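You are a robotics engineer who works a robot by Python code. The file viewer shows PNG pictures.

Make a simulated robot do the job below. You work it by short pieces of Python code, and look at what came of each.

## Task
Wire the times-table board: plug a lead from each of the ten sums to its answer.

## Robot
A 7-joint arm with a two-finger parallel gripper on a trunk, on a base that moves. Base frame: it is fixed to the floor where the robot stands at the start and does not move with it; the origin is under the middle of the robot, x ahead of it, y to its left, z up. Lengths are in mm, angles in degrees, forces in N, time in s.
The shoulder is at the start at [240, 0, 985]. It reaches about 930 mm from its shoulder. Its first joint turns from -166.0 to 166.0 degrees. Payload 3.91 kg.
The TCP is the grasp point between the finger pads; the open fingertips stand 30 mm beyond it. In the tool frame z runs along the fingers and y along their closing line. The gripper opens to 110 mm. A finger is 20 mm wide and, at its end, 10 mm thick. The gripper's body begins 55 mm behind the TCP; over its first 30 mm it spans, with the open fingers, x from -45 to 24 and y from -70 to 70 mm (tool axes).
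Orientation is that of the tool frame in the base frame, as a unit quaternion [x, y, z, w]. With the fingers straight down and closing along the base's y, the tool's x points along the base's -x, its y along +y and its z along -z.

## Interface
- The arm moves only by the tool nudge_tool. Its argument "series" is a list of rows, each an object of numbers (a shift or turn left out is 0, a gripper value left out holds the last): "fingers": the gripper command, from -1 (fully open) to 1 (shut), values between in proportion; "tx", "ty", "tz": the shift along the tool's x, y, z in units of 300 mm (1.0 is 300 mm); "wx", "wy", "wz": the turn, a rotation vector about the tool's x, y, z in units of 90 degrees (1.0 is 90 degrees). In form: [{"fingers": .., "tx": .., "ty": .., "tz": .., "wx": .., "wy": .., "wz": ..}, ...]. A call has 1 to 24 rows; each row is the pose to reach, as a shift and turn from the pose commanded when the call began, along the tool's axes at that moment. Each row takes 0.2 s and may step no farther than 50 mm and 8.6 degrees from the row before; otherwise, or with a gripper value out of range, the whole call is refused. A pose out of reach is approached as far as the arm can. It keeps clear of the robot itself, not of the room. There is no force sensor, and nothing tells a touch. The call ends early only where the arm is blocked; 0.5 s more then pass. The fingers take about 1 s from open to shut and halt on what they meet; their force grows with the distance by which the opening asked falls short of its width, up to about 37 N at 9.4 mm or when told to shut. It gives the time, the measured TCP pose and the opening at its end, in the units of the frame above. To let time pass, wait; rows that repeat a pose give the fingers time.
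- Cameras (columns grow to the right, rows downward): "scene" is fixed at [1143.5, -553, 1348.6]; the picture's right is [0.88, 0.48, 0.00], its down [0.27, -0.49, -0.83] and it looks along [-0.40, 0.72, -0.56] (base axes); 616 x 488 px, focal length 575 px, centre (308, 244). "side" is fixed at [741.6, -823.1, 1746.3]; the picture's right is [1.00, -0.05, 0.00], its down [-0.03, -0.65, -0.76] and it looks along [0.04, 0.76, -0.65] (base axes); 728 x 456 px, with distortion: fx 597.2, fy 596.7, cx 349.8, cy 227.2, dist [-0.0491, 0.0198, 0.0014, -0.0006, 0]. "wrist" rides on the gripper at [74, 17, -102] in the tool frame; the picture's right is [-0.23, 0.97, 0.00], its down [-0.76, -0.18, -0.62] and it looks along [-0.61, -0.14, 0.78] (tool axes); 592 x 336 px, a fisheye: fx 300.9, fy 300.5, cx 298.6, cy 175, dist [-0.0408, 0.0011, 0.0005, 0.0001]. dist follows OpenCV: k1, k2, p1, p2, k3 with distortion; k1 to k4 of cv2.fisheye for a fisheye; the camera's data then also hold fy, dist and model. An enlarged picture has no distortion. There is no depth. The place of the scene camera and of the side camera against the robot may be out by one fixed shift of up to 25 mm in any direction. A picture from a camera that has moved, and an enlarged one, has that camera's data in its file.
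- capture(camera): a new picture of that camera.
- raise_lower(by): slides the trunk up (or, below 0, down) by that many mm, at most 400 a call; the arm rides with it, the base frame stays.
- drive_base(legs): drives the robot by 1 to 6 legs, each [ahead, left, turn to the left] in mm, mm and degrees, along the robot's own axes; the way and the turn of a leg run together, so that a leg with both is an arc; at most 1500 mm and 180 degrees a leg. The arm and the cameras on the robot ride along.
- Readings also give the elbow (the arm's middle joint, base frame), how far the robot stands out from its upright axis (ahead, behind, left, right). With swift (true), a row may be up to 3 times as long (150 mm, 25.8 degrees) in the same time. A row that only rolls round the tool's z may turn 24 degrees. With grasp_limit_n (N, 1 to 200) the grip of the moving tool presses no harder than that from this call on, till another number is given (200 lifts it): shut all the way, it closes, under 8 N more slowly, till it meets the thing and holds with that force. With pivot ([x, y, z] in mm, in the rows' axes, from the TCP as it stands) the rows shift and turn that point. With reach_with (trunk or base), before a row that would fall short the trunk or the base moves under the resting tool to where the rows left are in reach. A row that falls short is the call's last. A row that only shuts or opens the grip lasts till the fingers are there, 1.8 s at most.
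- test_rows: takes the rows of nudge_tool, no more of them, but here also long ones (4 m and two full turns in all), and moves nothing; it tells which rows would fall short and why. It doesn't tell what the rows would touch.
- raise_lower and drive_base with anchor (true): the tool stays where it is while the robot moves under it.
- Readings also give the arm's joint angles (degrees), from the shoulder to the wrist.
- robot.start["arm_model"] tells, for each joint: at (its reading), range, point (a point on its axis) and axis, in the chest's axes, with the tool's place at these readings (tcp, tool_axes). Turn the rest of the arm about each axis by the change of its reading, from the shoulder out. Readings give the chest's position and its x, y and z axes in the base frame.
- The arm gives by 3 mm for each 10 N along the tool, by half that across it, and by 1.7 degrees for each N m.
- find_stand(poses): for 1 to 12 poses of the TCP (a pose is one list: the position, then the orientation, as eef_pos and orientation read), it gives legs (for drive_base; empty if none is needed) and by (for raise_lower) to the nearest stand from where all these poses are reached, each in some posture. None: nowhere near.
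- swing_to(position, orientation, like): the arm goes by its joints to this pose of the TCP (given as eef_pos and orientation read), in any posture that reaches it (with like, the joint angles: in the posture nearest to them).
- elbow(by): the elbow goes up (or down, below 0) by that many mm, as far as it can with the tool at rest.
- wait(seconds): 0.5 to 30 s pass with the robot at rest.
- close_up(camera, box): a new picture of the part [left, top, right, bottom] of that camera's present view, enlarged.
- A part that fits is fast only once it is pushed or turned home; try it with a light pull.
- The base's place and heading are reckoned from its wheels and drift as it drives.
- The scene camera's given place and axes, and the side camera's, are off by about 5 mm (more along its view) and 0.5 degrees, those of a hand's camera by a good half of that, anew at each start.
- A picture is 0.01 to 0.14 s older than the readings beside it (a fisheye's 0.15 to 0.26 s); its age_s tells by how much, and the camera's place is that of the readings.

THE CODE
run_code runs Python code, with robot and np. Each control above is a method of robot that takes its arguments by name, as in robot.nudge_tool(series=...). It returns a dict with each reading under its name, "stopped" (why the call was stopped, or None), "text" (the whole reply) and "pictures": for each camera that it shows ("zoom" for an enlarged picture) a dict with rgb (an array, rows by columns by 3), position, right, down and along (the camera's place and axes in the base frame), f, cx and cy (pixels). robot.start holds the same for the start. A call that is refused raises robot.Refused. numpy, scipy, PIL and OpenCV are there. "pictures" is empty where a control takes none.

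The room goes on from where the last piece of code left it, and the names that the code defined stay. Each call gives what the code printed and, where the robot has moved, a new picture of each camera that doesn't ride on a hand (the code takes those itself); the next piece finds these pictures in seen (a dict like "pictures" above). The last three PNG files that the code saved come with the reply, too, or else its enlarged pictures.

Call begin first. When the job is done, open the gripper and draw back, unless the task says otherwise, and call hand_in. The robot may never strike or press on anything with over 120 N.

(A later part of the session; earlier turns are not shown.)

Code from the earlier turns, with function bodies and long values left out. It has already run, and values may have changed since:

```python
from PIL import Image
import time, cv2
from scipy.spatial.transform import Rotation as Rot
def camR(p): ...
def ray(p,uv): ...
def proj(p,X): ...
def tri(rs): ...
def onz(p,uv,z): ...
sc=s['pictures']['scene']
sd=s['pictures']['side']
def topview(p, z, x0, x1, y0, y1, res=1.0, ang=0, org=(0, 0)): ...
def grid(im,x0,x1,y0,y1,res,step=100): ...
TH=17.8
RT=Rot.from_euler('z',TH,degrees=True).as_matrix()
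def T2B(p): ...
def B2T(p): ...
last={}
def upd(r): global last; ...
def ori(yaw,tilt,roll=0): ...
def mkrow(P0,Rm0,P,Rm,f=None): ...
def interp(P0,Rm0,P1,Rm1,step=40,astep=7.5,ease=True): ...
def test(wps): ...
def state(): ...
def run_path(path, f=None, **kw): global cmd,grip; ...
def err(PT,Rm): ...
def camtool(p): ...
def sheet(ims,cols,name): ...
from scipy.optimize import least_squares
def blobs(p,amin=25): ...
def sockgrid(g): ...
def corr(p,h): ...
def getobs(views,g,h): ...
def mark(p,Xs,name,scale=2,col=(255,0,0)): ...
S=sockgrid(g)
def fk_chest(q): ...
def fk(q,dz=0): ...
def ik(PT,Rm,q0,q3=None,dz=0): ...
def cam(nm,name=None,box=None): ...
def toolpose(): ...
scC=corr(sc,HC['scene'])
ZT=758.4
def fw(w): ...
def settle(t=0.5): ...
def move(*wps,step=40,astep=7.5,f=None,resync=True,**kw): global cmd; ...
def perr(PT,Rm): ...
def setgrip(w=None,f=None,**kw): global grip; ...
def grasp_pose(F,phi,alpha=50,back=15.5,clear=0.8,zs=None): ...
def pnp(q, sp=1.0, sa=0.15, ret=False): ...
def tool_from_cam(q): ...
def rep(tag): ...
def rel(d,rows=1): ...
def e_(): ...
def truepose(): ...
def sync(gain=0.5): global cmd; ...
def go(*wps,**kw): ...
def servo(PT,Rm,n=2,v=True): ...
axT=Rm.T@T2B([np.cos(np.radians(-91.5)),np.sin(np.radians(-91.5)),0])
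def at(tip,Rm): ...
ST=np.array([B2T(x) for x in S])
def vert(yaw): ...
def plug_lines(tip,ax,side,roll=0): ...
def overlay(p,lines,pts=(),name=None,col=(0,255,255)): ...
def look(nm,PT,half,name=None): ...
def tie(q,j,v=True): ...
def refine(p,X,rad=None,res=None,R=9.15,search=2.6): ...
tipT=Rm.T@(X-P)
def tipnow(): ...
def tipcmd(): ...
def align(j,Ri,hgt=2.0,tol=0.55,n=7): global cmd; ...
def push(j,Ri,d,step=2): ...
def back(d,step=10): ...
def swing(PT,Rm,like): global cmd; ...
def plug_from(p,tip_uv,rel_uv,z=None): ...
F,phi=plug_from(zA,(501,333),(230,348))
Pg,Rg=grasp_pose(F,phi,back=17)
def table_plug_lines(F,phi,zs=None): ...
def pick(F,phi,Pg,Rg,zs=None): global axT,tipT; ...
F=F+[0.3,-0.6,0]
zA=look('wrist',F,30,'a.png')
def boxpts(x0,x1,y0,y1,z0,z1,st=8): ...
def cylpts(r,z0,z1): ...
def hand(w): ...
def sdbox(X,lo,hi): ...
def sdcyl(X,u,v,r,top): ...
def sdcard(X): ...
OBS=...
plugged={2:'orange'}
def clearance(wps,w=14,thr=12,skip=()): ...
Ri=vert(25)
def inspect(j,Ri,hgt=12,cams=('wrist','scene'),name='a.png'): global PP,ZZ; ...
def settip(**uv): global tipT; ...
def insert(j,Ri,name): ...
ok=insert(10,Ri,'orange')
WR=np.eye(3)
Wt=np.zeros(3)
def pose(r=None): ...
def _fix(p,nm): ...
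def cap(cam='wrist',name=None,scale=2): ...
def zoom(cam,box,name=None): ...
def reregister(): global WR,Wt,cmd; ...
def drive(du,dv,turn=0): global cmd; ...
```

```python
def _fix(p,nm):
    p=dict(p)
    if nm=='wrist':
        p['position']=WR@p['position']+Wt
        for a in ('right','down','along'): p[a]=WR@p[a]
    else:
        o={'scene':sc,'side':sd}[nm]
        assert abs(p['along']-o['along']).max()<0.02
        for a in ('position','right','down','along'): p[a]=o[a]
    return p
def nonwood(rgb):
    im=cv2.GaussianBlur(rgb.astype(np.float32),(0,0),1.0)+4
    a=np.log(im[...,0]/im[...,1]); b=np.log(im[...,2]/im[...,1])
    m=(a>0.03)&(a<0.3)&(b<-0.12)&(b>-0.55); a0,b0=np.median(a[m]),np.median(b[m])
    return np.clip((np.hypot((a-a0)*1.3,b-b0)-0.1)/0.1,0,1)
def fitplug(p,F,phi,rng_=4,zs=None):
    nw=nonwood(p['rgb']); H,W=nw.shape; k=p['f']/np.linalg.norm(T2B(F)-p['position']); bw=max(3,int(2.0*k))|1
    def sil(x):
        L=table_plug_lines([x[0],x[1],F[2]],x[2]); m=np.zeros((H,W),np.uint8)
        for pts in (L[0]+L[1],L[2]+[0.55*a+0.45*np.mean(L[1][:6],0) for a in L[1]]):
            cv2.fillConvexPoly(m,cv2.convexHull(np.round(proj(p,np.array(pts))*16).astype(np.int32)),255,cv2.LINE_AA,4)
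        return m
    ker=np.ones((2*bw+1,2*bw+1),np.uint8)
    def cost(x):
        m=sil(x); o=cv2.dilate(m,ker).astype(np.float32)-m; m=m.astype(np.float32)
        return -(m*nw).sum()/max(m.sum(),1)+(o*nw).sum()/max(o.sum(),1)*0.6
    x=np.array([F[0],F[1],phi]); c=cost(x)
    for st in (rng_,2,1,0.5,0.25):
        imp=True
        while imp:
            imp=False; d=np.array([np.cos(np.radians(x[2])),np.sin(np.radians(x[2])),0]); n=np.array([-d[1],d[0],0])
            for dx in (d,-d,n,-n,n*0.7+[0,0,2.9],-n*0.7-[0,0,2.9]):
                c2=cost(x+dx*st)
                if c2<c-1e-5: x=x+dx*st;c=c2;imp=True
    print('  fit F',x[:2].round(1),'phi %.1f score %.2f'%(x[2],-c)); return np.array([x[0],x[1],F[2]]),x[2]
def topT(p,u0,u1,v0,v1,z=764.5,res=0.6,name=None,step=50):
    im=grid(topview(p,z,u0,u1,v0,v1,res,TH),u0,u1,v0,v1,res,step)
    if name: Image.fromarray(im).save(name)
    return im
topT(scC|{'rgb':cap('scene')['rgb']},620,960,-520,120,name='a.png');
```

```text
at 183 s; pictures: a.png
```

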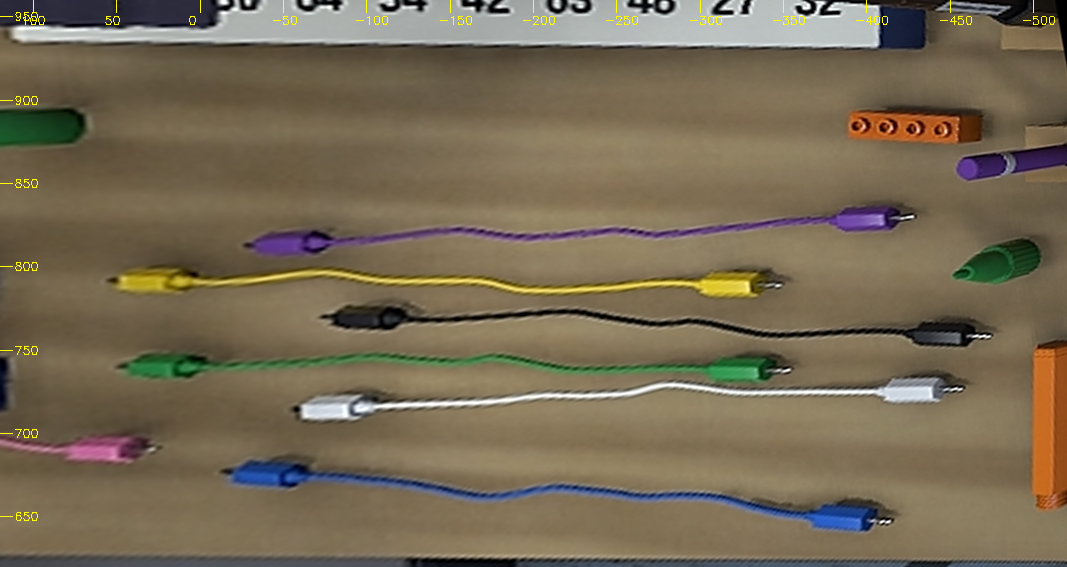

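```python
def hover(F0,phi0,via=(),w=24,hgt=30,alpha=50,back_=17,half=38):
    global F,phi,Pg,Rg,zA
    F=np.array([F0[0],F0[1],ZT+6.1]);phi=phi0
    Pg,Rg=grasp_pose(F,phi,alpha,back=back_)
    wps=list(via)+[(Pg+[0,0,hgt+35],Rg),(Pg+[0,0,hgt],Rg)]
    if not clearance(wps+[(Pg,Rg)],w=w,thr=6): return False
    go(*wps,step=35,astep=7,f=fw(w)); servo(Pg+[0,0,hgt],Rg,n=1); settle(); sync(0.4); state()
    refit(alpha,back_,half); return True
def refit(alpha=50,back_=17,half=38):
    global F,phi,Pg,Rg,zA
    d=np.array([np.cos(np.radians(phi)),np.sin(np.radians(phi)),0])
    zA=look('wrist',F-12*d,half); F,phi=fitplug(zA,F,phi); Pg,Rg=grasp_pose(F,phi,alpha,back=back_)
    L=table_plug_lines(F,phi); overlay(zA,[L[0],L[1],L[5]],name='a.png')
def clearance(wps,w=14,thr=12,skip=()):
    path=[];P,Rm=cmd
    for P1,R1 in wps:
        P1=T2B(P1); path+=interp(P,Rm,P1,R1,15,5);P,Rm=P1,R1
    H=hand(w); res={}
    ob=dict(OBS)
    for j in plugged: ob['plug%d'%j]=(lambda X,j=j:sdcyl(X,ST[j,0],ST[j,1],7,ST[j,2]+36))
    for i,(P,Rm) in enumerate(path):
        for hn,pts in H.items():
            X=(pts@Rm.T+P)@RT
            for on,f_ in ob.items():
                if on in skip: continue
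                d=f_(X).min()
                if d<thr and d<res.get((hn,on),(1e9,))[0]: res[(hn,on)]=(round(float(d),1),round(i/len(path),2))
    txt=test([(T2B(a),b) for a,b in wps])['text']
    print('  clearance',res,'| reach:',txt)
    return txt.startswith('every') and all(v[0]>(-0.3 if k==('fing','table') else 2) for k,v in res.items())
hover([813,-41],93,via=[([850,-150,930],ori(-45,-20))],w=20)
```

```text
clearance {('fing', 'table'): (1.3, 0.96)} | reach: every row is in reach
  servo [2.2, 1.46, -0.37] [0.44, -0.07, 0.4] 4
T pos [815.5 -75.4 816.7] yaw -87.3 tilt -49.7 yz 0.2 w 20.0 q [ -44.5  103.9  121.5  124.5  -76.8 -105.6    7.4] elb [ 730.9   52.8 1154.4] t 187.9
  fit F [813.5 -42.7] phi 92.3 score 0.59
at 188 s; pictures: scene, side, a.png
```

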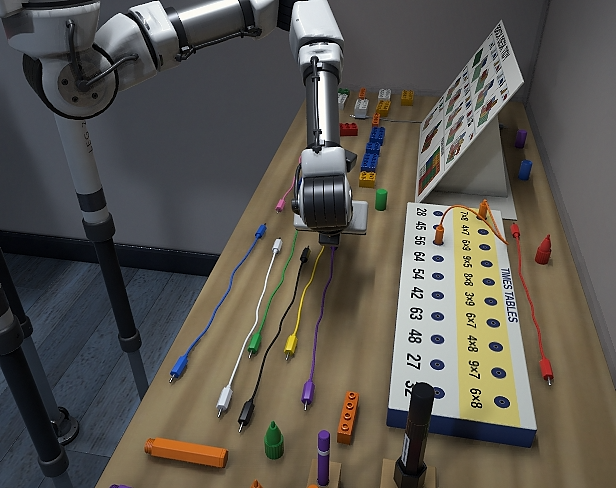

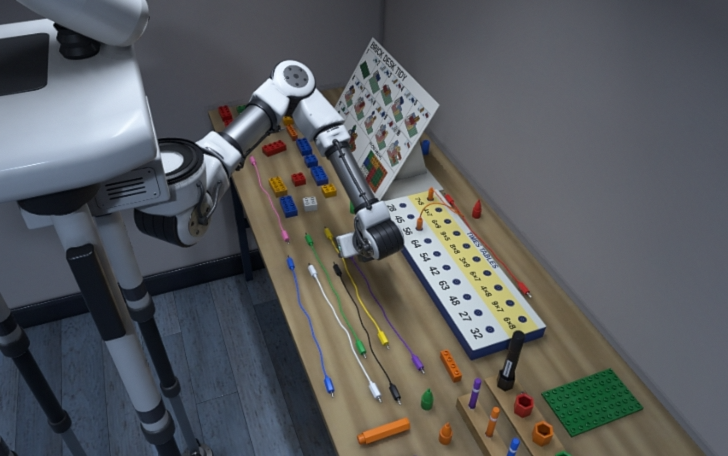

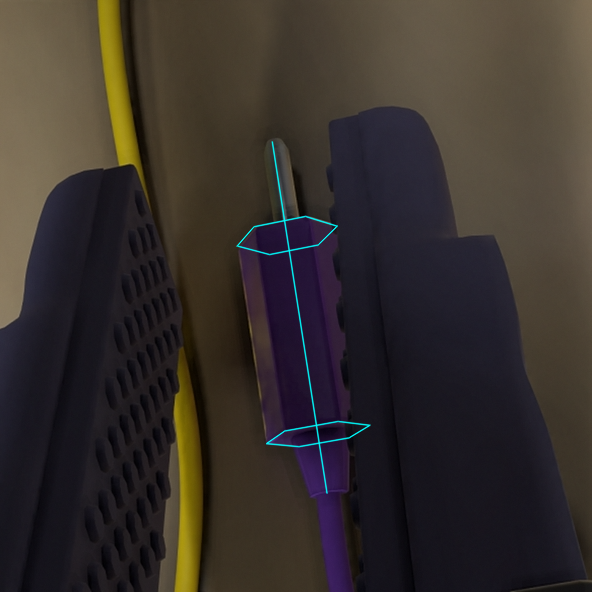

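```python
go((Pg+[0,0,12],Rg),step=8); go((Pg+[0,0,3.4],Rg),step=3); settle()
print(setgrip(f=1))
go((Pg+[9,0,3.8],Rg),step=3); settle(); setgrip(27)
F=F+[9,0,0]; go((Pg+[9,0,14],Rg),step=5); settle(); refit()
```

```text
12.4
  fit F [821.9 -43.2] phi 95.2 score 0.67
at 196 s; pictures: scene, side, a.png
```

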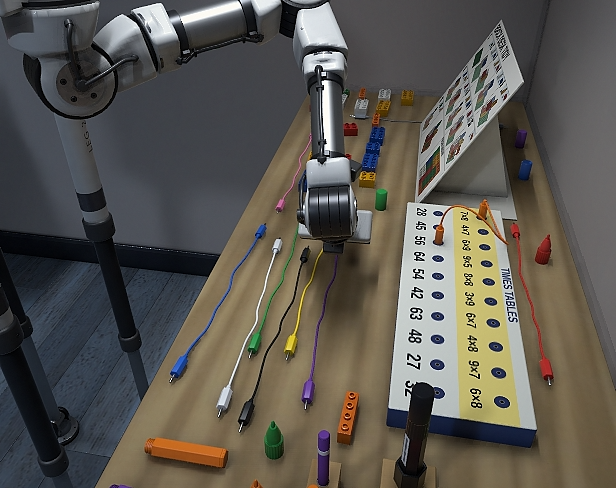

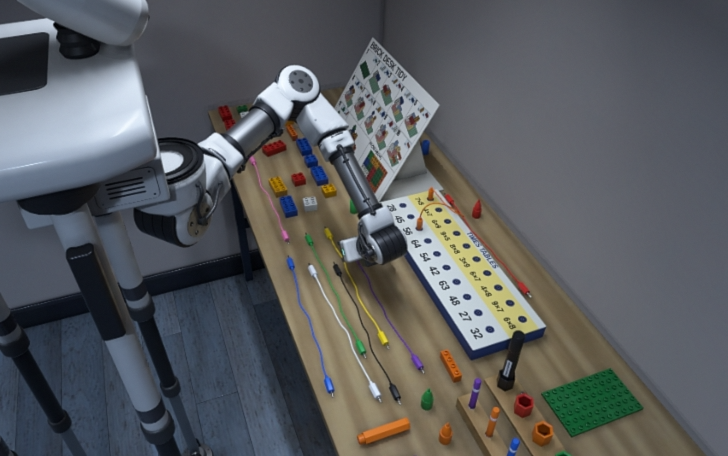

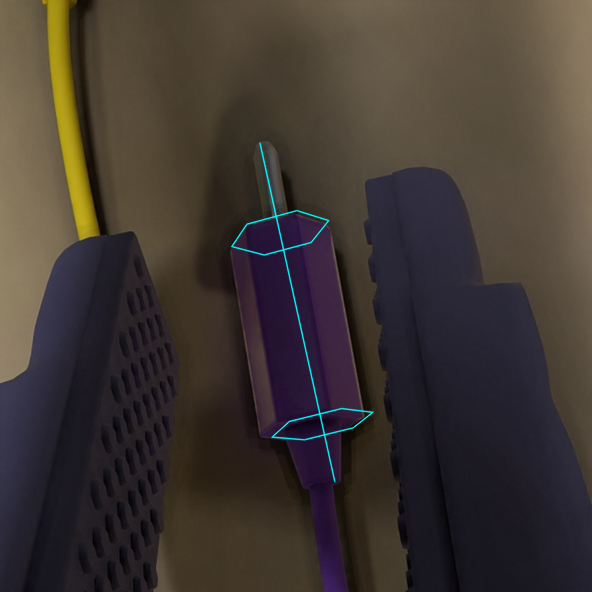

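```python
_fitplug=fitplug
def gradimg(rgb,sig):
    im=np.log(cv2.GaussianBlur(rgb.astype(np.float32),(0,0),sig)+8)
    return cv2.Sobel(im,cv2.CV_32F,1,0)/8,cv2.Sobel(im,cv2.CV_32F,0,1)/8
def edgescore(p,G,segs):
    tot=0;n=0
    for a,b,wt in segs:
        uv=proj(p,np.array([a,b])); t=uv[1]-uv[0]; L=np.linalg.norm(t); nn=np.array([-t[1],t[0]])/max(L,1e-6)
        m=max(3,int(np.linalg.norm(b-a))); pts=(uv[0]+np.linspace(0.08,0.92,m)[:,None]*t).astype(np.float32)[None]
        gx=cv2.remap(G[0],pts[...,0],pts[...,1],cv2.INTER_LINEAR)[0]; gy=cv2.remap(G[1],pts[...,0],pts[...,1],cv2.INTER_LINEAR)[0]
        tot+=wt*np.sqrt(np.linalg.norm(gx*nn[0]+gy*nn[1],axis=1)).sum(); n+=wt*m
    return tot/n
def table_segs(F,phi):
    d=T2B([np.cos(np.radians(phi)),np.sin(np.radians(phi)),0]); n=np.cross([0,0,1],d); z=np.array([0,0,1.]); F=T2B(F)
    hx=[n*7,n*3.5+z*6.06,-n*3.5+z*6.06,-n*7]
    sg=[(F+e,F-28*d+e,w_) for e,w_ in zip(hx,(1,.5,.5,1))]
    sg+=[(F-k*d+hx[i],F-k*d+hx[i+1],1.5) for k in (0,28) for i in range(3)]
    sg+=[(F+2*d+s_*1.75*n,F+11.5*d+s_*1.75*n,1) for s_ in (1,-1)]
    return sg
def fitplug(p,F,phi,rng_=4):
    F,phi=_fitplug(p,F,phi,rng_); x=np.array([F[0],F[1],phi])
    d=np.array([np.cos(np.radians(phi)),np.sin(np.radians(phi)),0]); n=np.array([-d[1],d[0],0]); r=n*0.244+[0,0,1]
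    G=gradimg(p['rgb'],1.8); sc_=lambda x:edgescore(p,G,table_segs([x[0],x[1],F[2]],x[2]))
    x=max((x+a*n+b*r for a in np.arange(-1.6,1.7,0.4) for b in np.arange(-5,5.1,1)),key=sc_)
    x=max((x+a*d for a in np.arange(-2.4,2.5,0.3)),key=sc_)
    x=max((x+a*n+b*r for a in (-.2,0,.2) for b in (-.5,0,.5)),key=sc_)
    print('  edge F',x[:2].round(1),'phi %.1f'%x[2]); return np.array([x[0],x[1],F[2]]),x[2]
refit()
def pick(w=None):
    global tipT,axT
    if w: setgrip(w)
    go((Pg+[0,0,6],Rg),step=8); go((Pg,Rg),step=3); settle()
    w=setgrip(f=1); P,Rm,k=truepose()
    # the plug's place in the hand, from the wrist picture of it still lying on the table
    Fh=B2T(P+Rm@np.array([0,0.5,0])); d=B2T(Rm[:,2]); d[2]=0; d/=np.linalg.norm(d)
    Fh=Fh+d*((F-Fh)@d); Fh[2]=F[2]; ph=np.degrees(np.arctan2(d[1],d[0]))
    z=look('wrist',Fh-8*d,30); G=gradimg(z['rgb'],1.8)
    a=max(np.arange(-3,3.1,0.2),key=lambda a:edgescore(z,G,table_segs(Fh+a*d,ph)[4:]))
    Fh=Fh+a*d; L=table_plug_lines(Fh,ph); overlay(z,[L[0],L[1],L[5]],name='a.png')
    o,rd=z['position'],T2B(Fh+14*d)-z['position']; rd/=np.linalg.norm(rd)
    tipT=Rm.T@(T2B(Fh+14*d)-rd*1.4-P); axT=Rm.T@T2B(d)
    print('  picked w',w,'pose err',B2T(P)-Pg,k,'shift %.1f'%a,'tipT',tipT,'ax',axT.round(3).tolist())
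    tipT[1]=0.6; axT[1]=0.004; axT/=np.linalg.norm(axT)
    return w
pick(22)
go(at(F+[0,14,12],Rg),at(F+[0,30,50],Rg),step=12); state()
```

```text
fit F [821.9 -43.2] phi 95.2 score 0.68
  edge F [821.6 -43.8] phi 92.2
  picked w 13.2 pose err [-1.4 -1.2  0.3] 0 shift 0.6 tipT [15.3  0.5 51.8] ax [0.648, -0.005, 0.761]
T pos [821.7 -64.9 836. ] yaw -88.3 tilt -49.7 yz -0.4 w 13.2 q [ -46.5  107.   120.1  125.2  -77.6 -104.6   11.2] elb [ 718.    59.4 1171.6] t 201.6
at 202 s; pictures: scene, side, a.png
```

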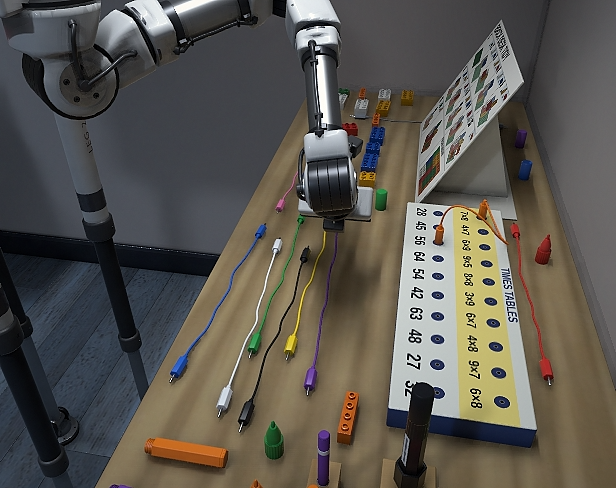

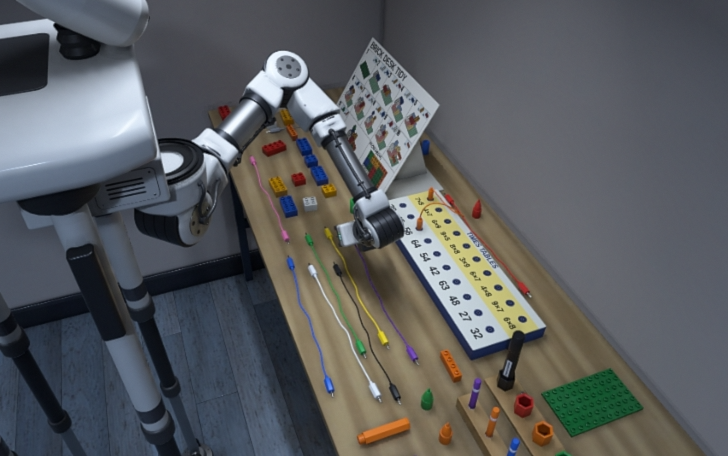

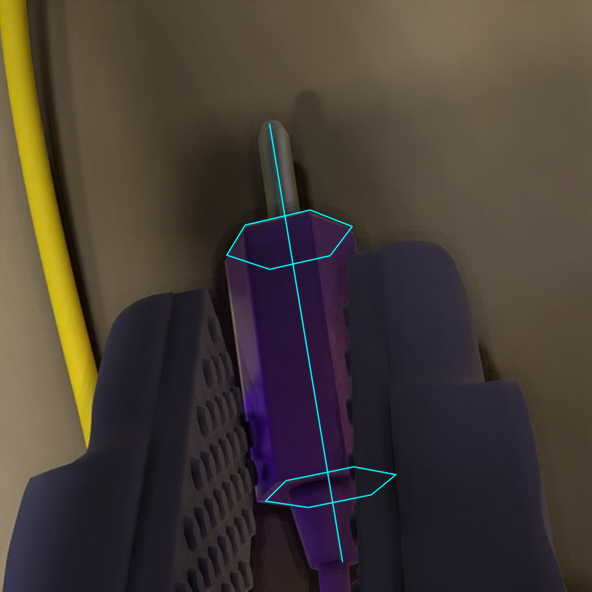

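```python
Ri=vert(-15)
wps=[at([825,40,850],ori(-80,-20)),at([830,70,875],ori(-50,20)),at([900,40,860],vert(-25)),at([970,28,830],Ri),at(ST[0]+[0,0,12],Ri)]
if clearance(wps+[at(ST[0]+[0,0,-14],Ri)],thr=20):
    go(*wps,step=25,astep=6); servo(*at(ST[0]+[0,0,12],Ri),n=1); settle(); state(); inspect(0,Ri)
```

```text
clearance {('fing', 'board'): (7.1, 0.97)} | reach: every row is in reach
  servo [-1.17, -0.33, 0.15] [-0.29, 0.1, -0.28] 6
T pos [969.8  29.  856.2] yaw -15.4 tilt 40.2 yz -0.4 w 13.2 q [-88.6  79.7  94.  111.9 -72.  -50.4 -11.6] elb [ 501.4  180.7 1019.2] t 209.4
  tie [1.3, 0.6] 9.12
   wrist pred tip [289.9, 239.1] px/mm 8.6
  no tie
   scene pred tip [307.0, 310.1] px/mm 7.2
  pred tip rel [-0.43, -0.49, 12.21] 6
at 209 s; pictures: scene, side, a.png, b.png
```

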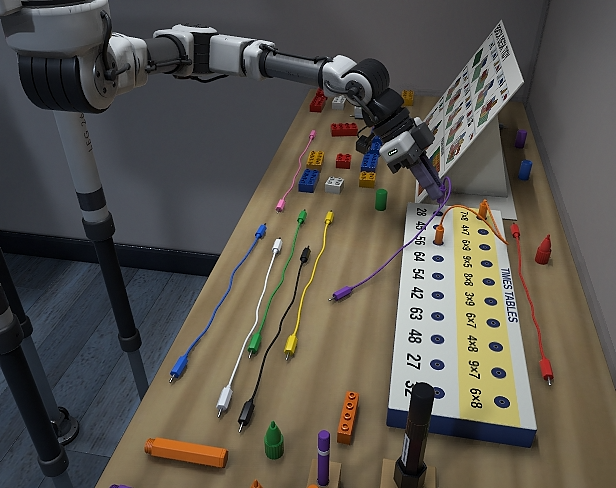

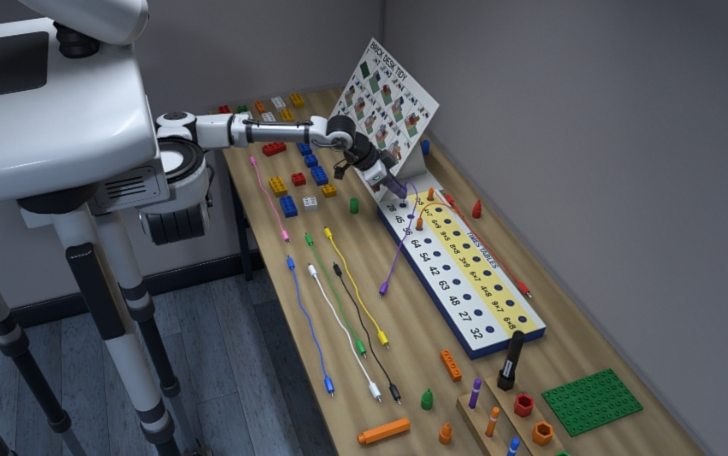

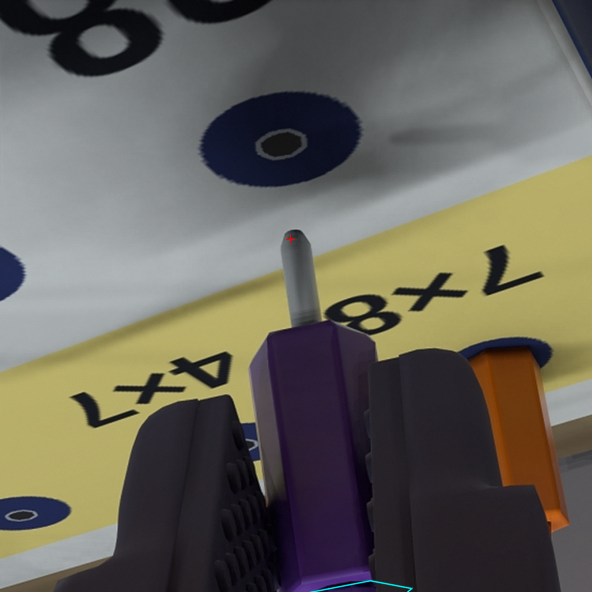

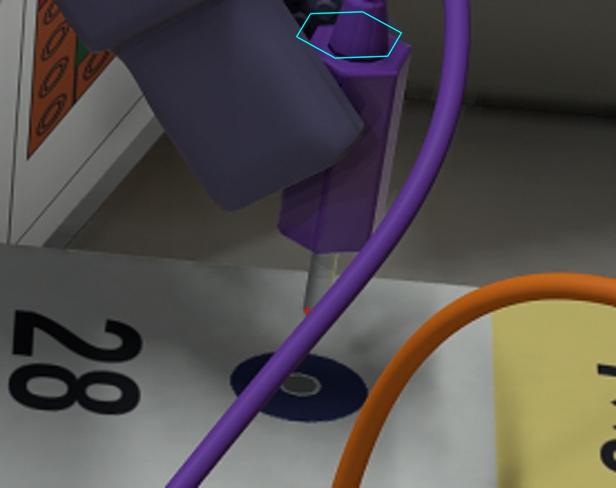

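```python
settip(wrist=(294,232),scene=(314,317))
ok=insert(0,Ri,'purple'); print(ok)
zw=look('wrist',ST[0]+[0,0,15],28,'a.png')
if ok:
    setgrip(24); back(45); go(([900,0,930],ori(0,20)),([850,-100,950],ori(20,0)),step=25); settle(); state()
    zs=look('scene',[950,-60,800],170,'b.png'); cam('wrist','c.png')
```

```text
tipT [15.3  0.6 51.8] -> [15.4  1.1 53.3] [0.08, 0.08]
  align [-1.76, -1.61, 0.72] 7
  align [-0.14, -1.18, -1.01] 0
  align [-0.14, -1.19, -1.02] 0
  align [0.48, 1.28, 1.44] 6
  align [0.5, 1.28, 0.32] 6
  align [-0.37, 0.22, 0.32] 7
  push 3 tip [-0.16, 0.36, -2.73] lag 0.3 7 w 13.2
  push 7 tip [0.31, -0.49, -8.42] lag -1.4 0 w 13.2
  push 12 tip [0.84, -0.76, -9.74] lag 2.3 0 w 13.2
  push 16 tip [-0.35, 0.55, -12.39] lag 3.6 5 w 13.2
  push 18.5 tip [-0.14, 0.59, -13.64] lag 4.9 4 w 13.2
  push 20 tip [-0.8, -0.45, -14.73] lag 5.3 0 w 13.1
  push 21.5 tip [-0.03, 0.59, -13.72] lag 7.8 4 w 13.1
  push 15 tip [-0.38, 0.71, -13.56] lag 1.4 5 w 13.1
  push 11.91982947094591 tip [-0.27, -1.04, -15.72] lag -3.8 0 w 13.1
  pull moved -2.00
True
T pos [ 847.8 -102.5  948.6] yaw 20.0 tilt -0.1 yz 0.1 w 23.9 q [ -72.9  100.4   84.8  122.7 -101.6  -88.9  -70.8] elb [ 594.9  154.4 1155.8] t 232.5
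at 232 s; pictures: scene, side, a.png, b.png, c.png
```

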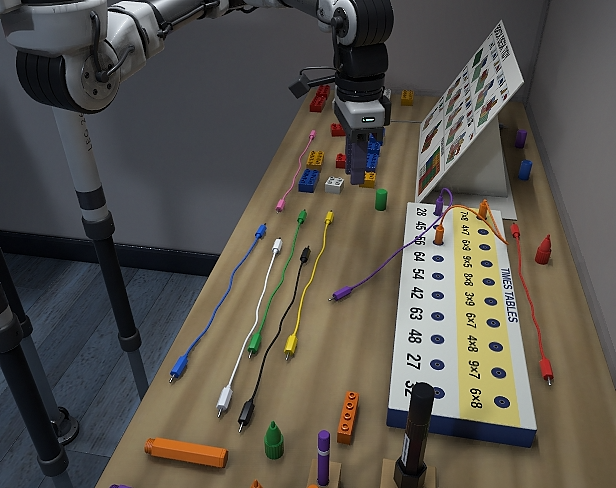

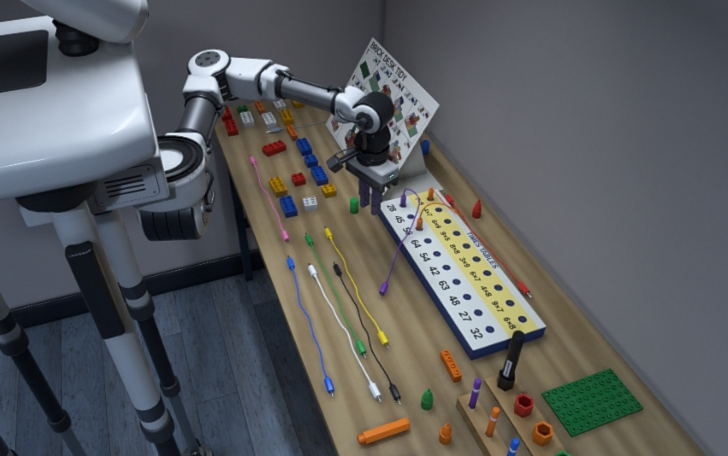

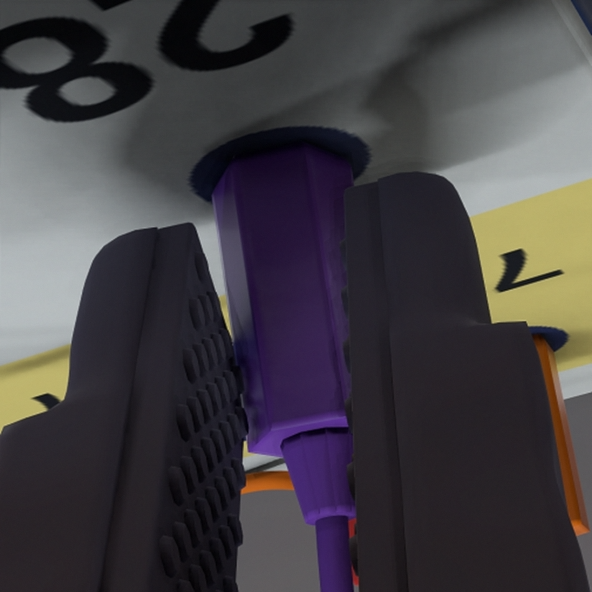

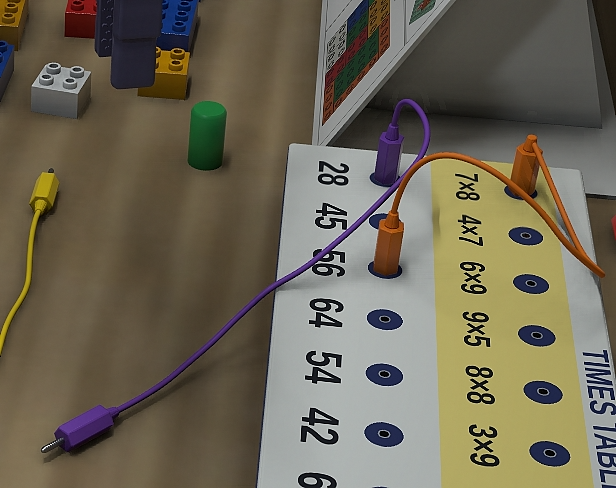

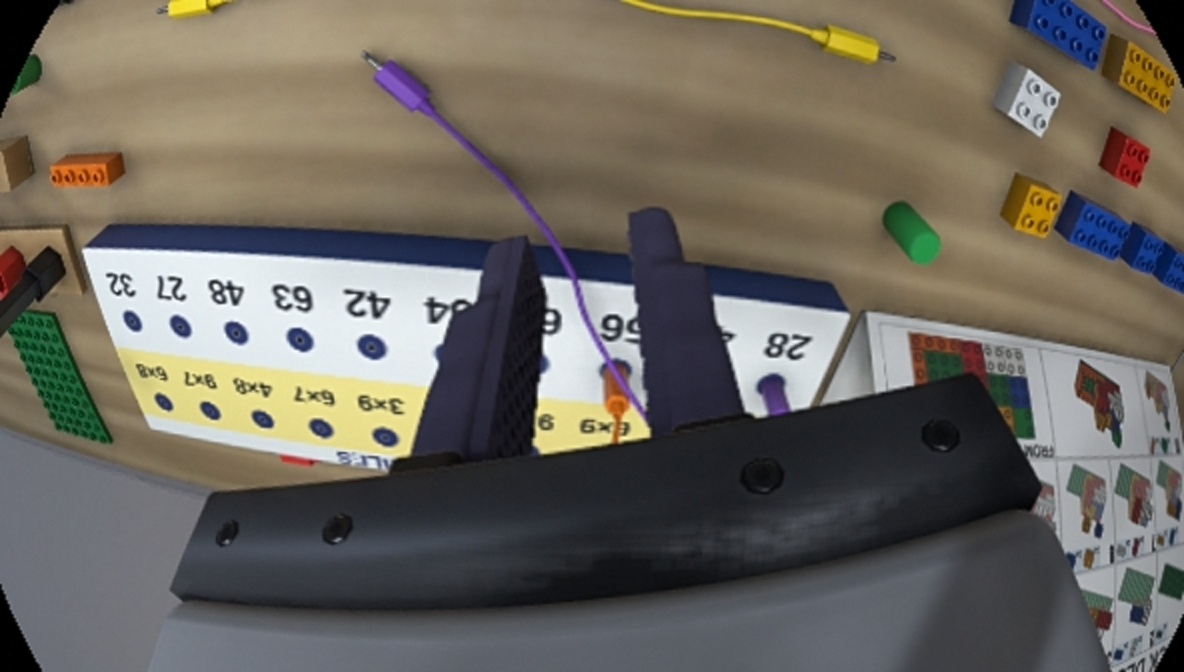

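```python
_ang=np.radians(np.arange(0,360,30)); _E=np.stack([np.cos(_ang),np.sin(_ang),0*_ang],1)
def pnp(q,sp=1.0,sa=0.15):
    uvs=proj(q,S); dist=np.linalg.norm(S-q['position'],axis=1)
    js=[j for j in range(20) if 5<uvs[j,0]<587 and 5<uvs[j,1]<215 and dist[j]<330]
    if not js: return q,[],None
    im=np.log(q['rgb'][...,1].astype(np.float32)+10)
    Pi=np.concatenate([S[j]+6.8*_E for j in js]); Po=np.concatenate([S[j]+11.5*_E for j in js])
    def score(x):
        qq=corr(q,np.r_[x,0,0,0,0]); a=proj(qq,Pi).astype(np.float32)[None]; b=proj(qq,Po).astype(np.float32)[None]
        d=cv2.remap(im,b[...,0],b[...,1],cv2.INTER_LINEAR,borderMode=cv2.BORDER_REPLICATE)-cv2.remap(im,a[...,0],a[...,1],cv2.INTER_LINEAR,borderMode=cv2.BORDER_REPLICATE)
        return np.clip(d,-0.3,0.9).mean()-0.002*np.dot(x,x)
    x0=max(((a,b) for a in np.arange(-3,3.1,1) for b in np.arange(-3,3.1,0.75)),key=lambda x:score(np.array(x,float)))
    x=np.r_[x0,0,0,0,0].astype(float); oo=None; ob=[]
    for it in range(2):
        qq=corr(q,x); have={j for j,_ in ob}
        for j in js:
            if j in have: continue
            rr=refine(qq,S[j])
            if rr is not None and abs(rr[1]-9.15)<0.4: ob.append((j,rr[0]))
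        if not ob: return q,[],None
        f_=lambda x: np.r_[(proj(corr(q,x),S[[j for j,_ in ob]])-np.array([u for _,u in ob])).ravel()/0.1,x[:3]/sp,x[3:]/sa]
        oo=least_squares(f_,x,loss='soft_l1',f_scale=2); x=oo.x
        if len(ob)>=6: break
    return corr(q,x),[j for j,_ in ob],oo
def truepose():
    q=cam('wrist'); q2,n,oo=pnp(q)
    if len(n)>=2: return tool_from_cam(q2)+(len(n),)
    P,Rm=tool_from_cam(q2); return ((P+pose()[0])/2 if not n else P),Rm,len(n)
def scene_plug(tip_uv,rel_uv,p): return plug_from(p,tip_uv,rel_uv)
F0,ph0=plug_from(zs,(42,450),(118,411))
hover(F0,ph0,via=[([830,-170,920],ori(45,-25))],w=28)
```

```text
plug F [ 836.5 -203.6  764.5] phi -132.0 len 50.0
  clearance {('fing', 'table'): (1.3, 0.95), ('box', 'board'): (2.3, 0.95)} | reach: every row is in reach
  servo [4.41, -2.41, -2.58] [-0.03, 0.04, 0.07] 3
T pos [ 858.1 -179.4  816.6] yaw 48.0 tilt -50.0 yz 0.0 w 27.8 q [ -61.4   76.7   98.2   94.5 -125.6  -90.6  -80.6] elb [ 653.1  117.4 1001.1] t 236.6
  fit F [ 837.1 -206.2] phi -130.5 score 0.92
  edge F [ 836.9 -206. ] phi -130.5
at 237 s; pictures: scene, side, a.png
```

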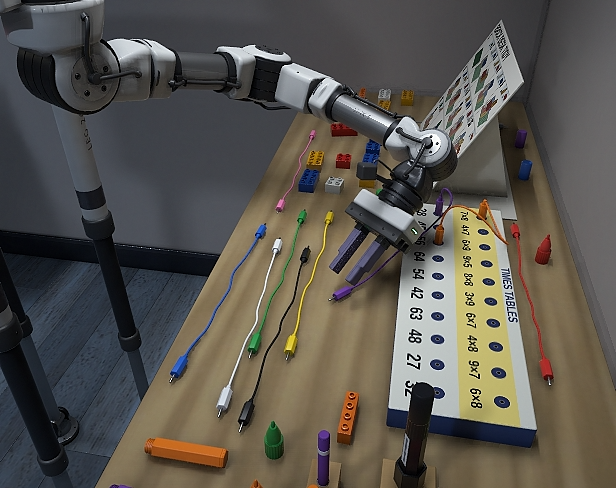

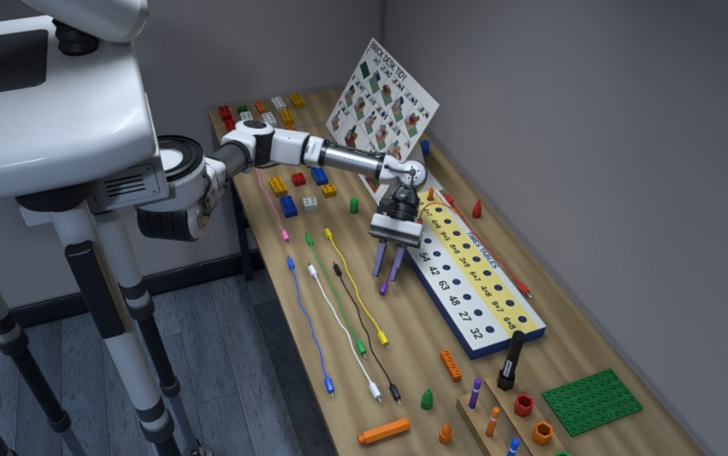

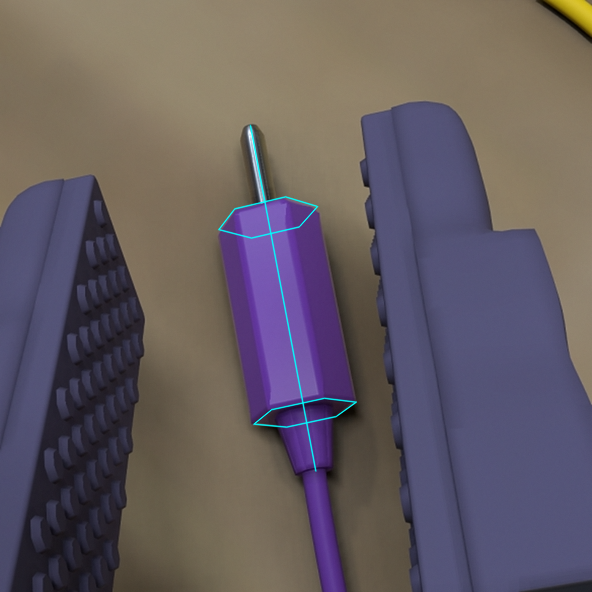

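```python
Pg,Rg=grasp_pose(F,phi,46,back=17)
go((Pg+[0,0,25],Rg),step=8); settle(); sync(0.6); clearance([(Pg,Rg)],w=26,thr=10)
pick()
Ri=vert(85)
wps=[at(F+[0,0,25],Rg),at([870,-170,850],ori(55,-25)),at([930,-110,930],ori(65,15)),at([1000,-70,970],vert(75)),at([1067,-90,940],Ri),at([1067,-125,860],Ri)]
if clearance(wps,thr=15,skip=('table',)):
    go(wps[0],step=10); go(*wps[1:],step=25,astep=6); settle(); state()
    zs=look('scene',[1030,-60,860],170,'b.png'); cam('wrist','c.png')
```

```text
clearance {('fing', 'table'): (1.3, 0.5), ('box', 'board'): (6.7, 0.5)} | reach: every row is in reach
  picked w 12.8 pose err [-0.4  0.7  0.9] 3 shift 0.2 tipT [15.2  0.7 49.5] ax [0.696, 0.001, 0.718]
  clearance {('box', 'board'): (11.8, 0.0)} | reach: every row is in reach
T pos [1063.5 -144.6  907.5] yaw 84.9 tilt 44.5 yz -0.4 w 12.8 q [ -24.3  103.1  113.2   76.6  -76.6 -102.3 -133.9] elb [ 790.9  -60.3 1158.7] t 248.7
at 249 s; pictures: scene, side, a.png, b.png, c.png
```

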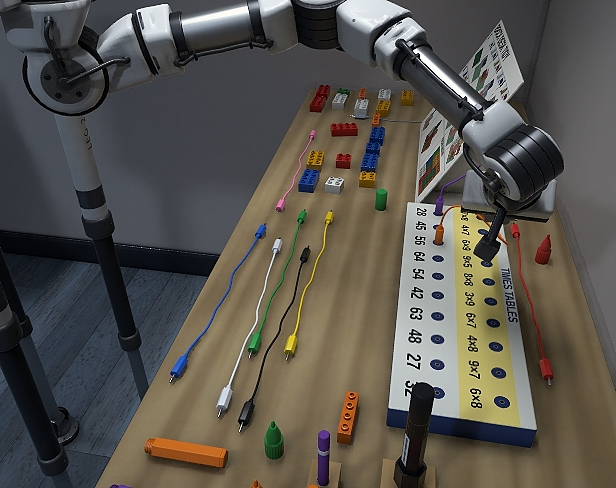

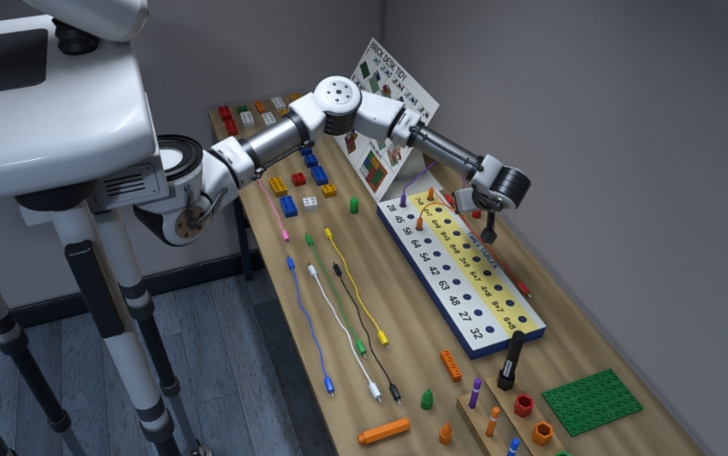

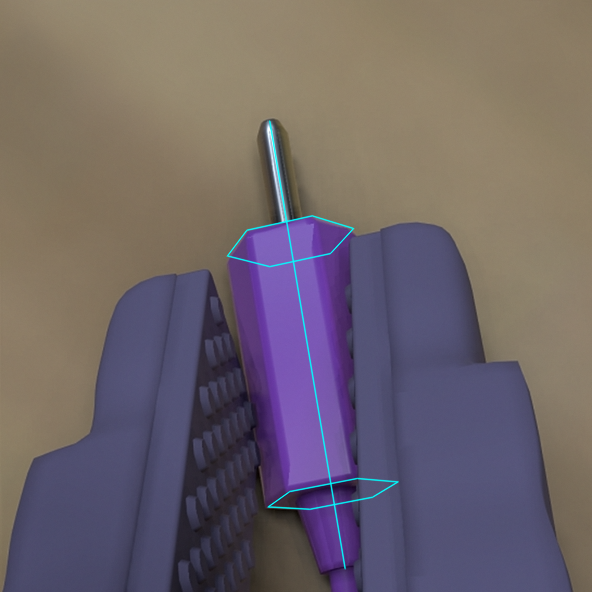

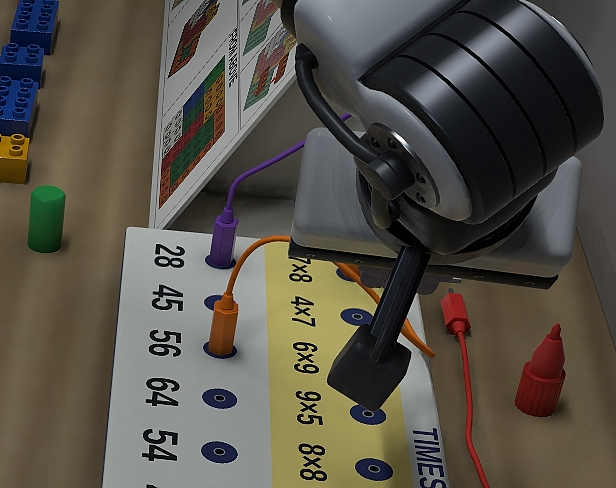

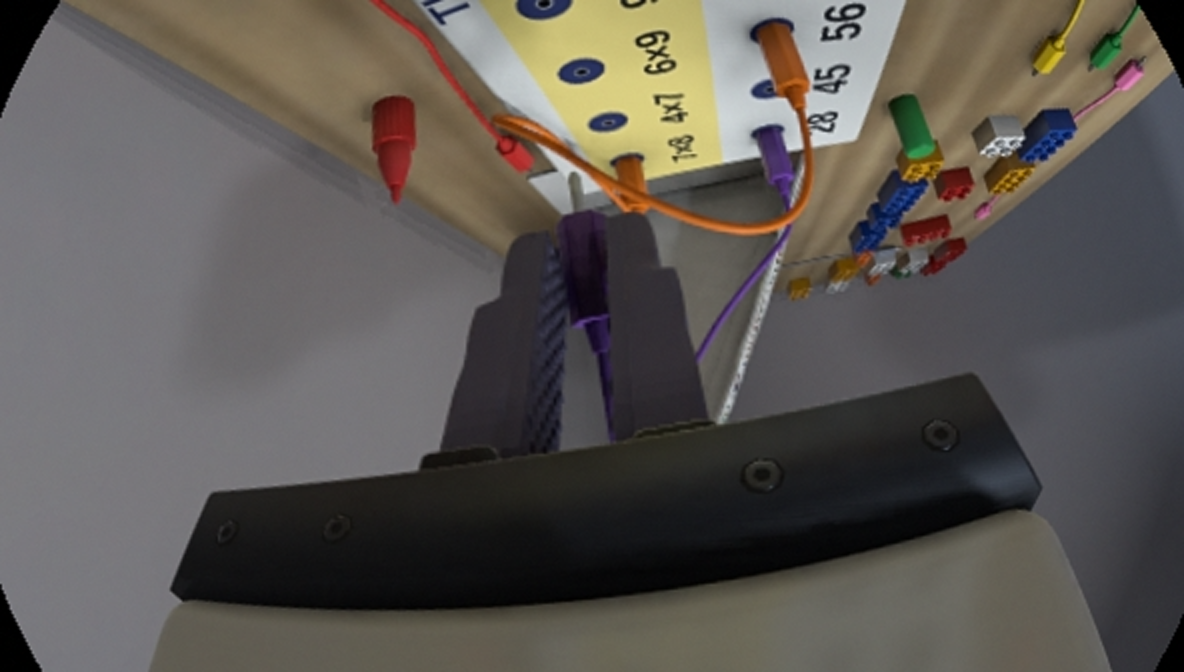

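```python
go(at([1066,-128,815],Ri),step=15); settle(); sync(0.7); inspect(13,Ri,cams=('wrist','side'))
```

```text
tie [1.0, 1.2] 9.2
   wrist pred tip [289.2, 235.9] px/mm 8.6
  tie [-1.7, -1.4] 9.18
   side pred tip [360.0, 275.2] px/mm 5.8
  pred tip rel [-1.86, -8.73, 20.96] 5
at 251 s; pictures: scene, side, a.png, b.png
```

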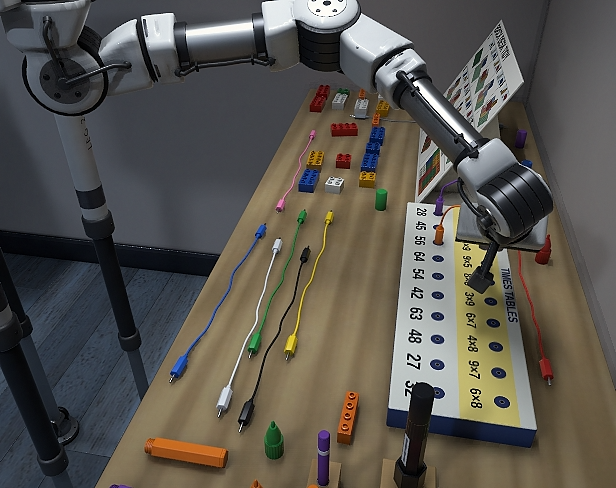

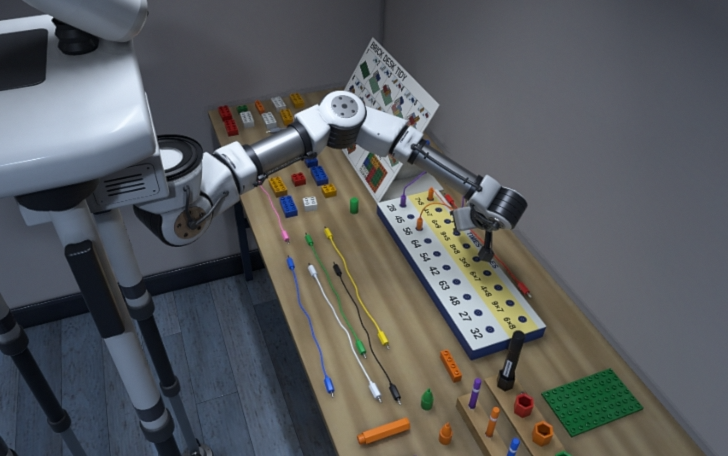

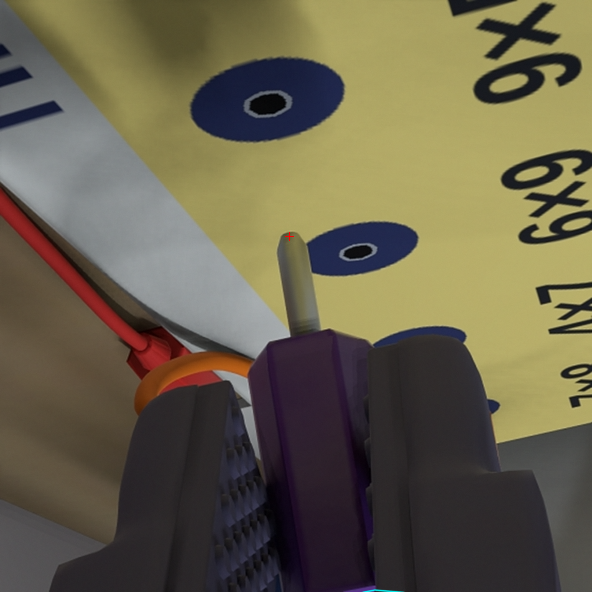

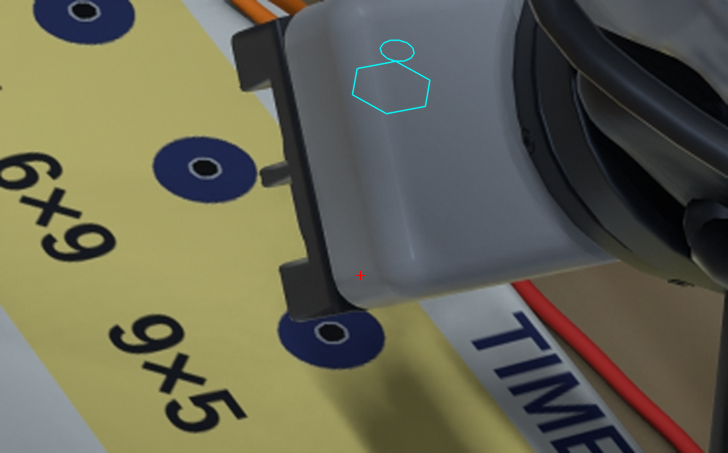

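```python
def settip_wrist(uv):
    # keep the depth, move the tip onto the wrist ray
    global tipT
    P,Rm,k=PP; o,d=ray(ZZ['wrist'],uv); X=P+Rm@tipT; X=o+d*((X-o)@d); new=Rm.T@(X-P); print('  tipT',tipT,'->',new); tipT=new
settip_wrist((290,234))
clearance([at(ST[13]+[0,0,4],Ri),at(ST[11]+[0,0,4],Ri),at(ST[11]+[0,0,-14],Ri)],thr=20)
go(at(ST[13]+[0,0,4],Ri),at(ST[11]+[0,0,4],Ri),step=10); settle(); sync(0.7); state()
cam('wrist','c.png'); inspect(11,Ri,cams=('wrist',)); look('side',[1030,-20,840],130,'b.png');
```

```text
tipT [15.2  0.6 49.5] -> [15.3  0.7 49.6]
  clearance {('fing', 'board'): (4.6, 0.91)} | reach: every row is in reach
T pos [1064.2  -47.8  845. ] yaw 85.0 tilt 44.0 yz 0.1 w 12.8 q [ -32.7  100.1  118.1   77.1  -72.2  -93.  -130.4] elb [ 773.3  -10.2 1133.1] t 254.1
  tie [0.8, 0.7] 9.28
   wrist pred tip [287.3, 233.5] px/mm 8.6
  pred tip rel [0.07, -0.02, 3.61] 4
at 254 s; pictures: scene, side, c.png, a.png, b.png
```

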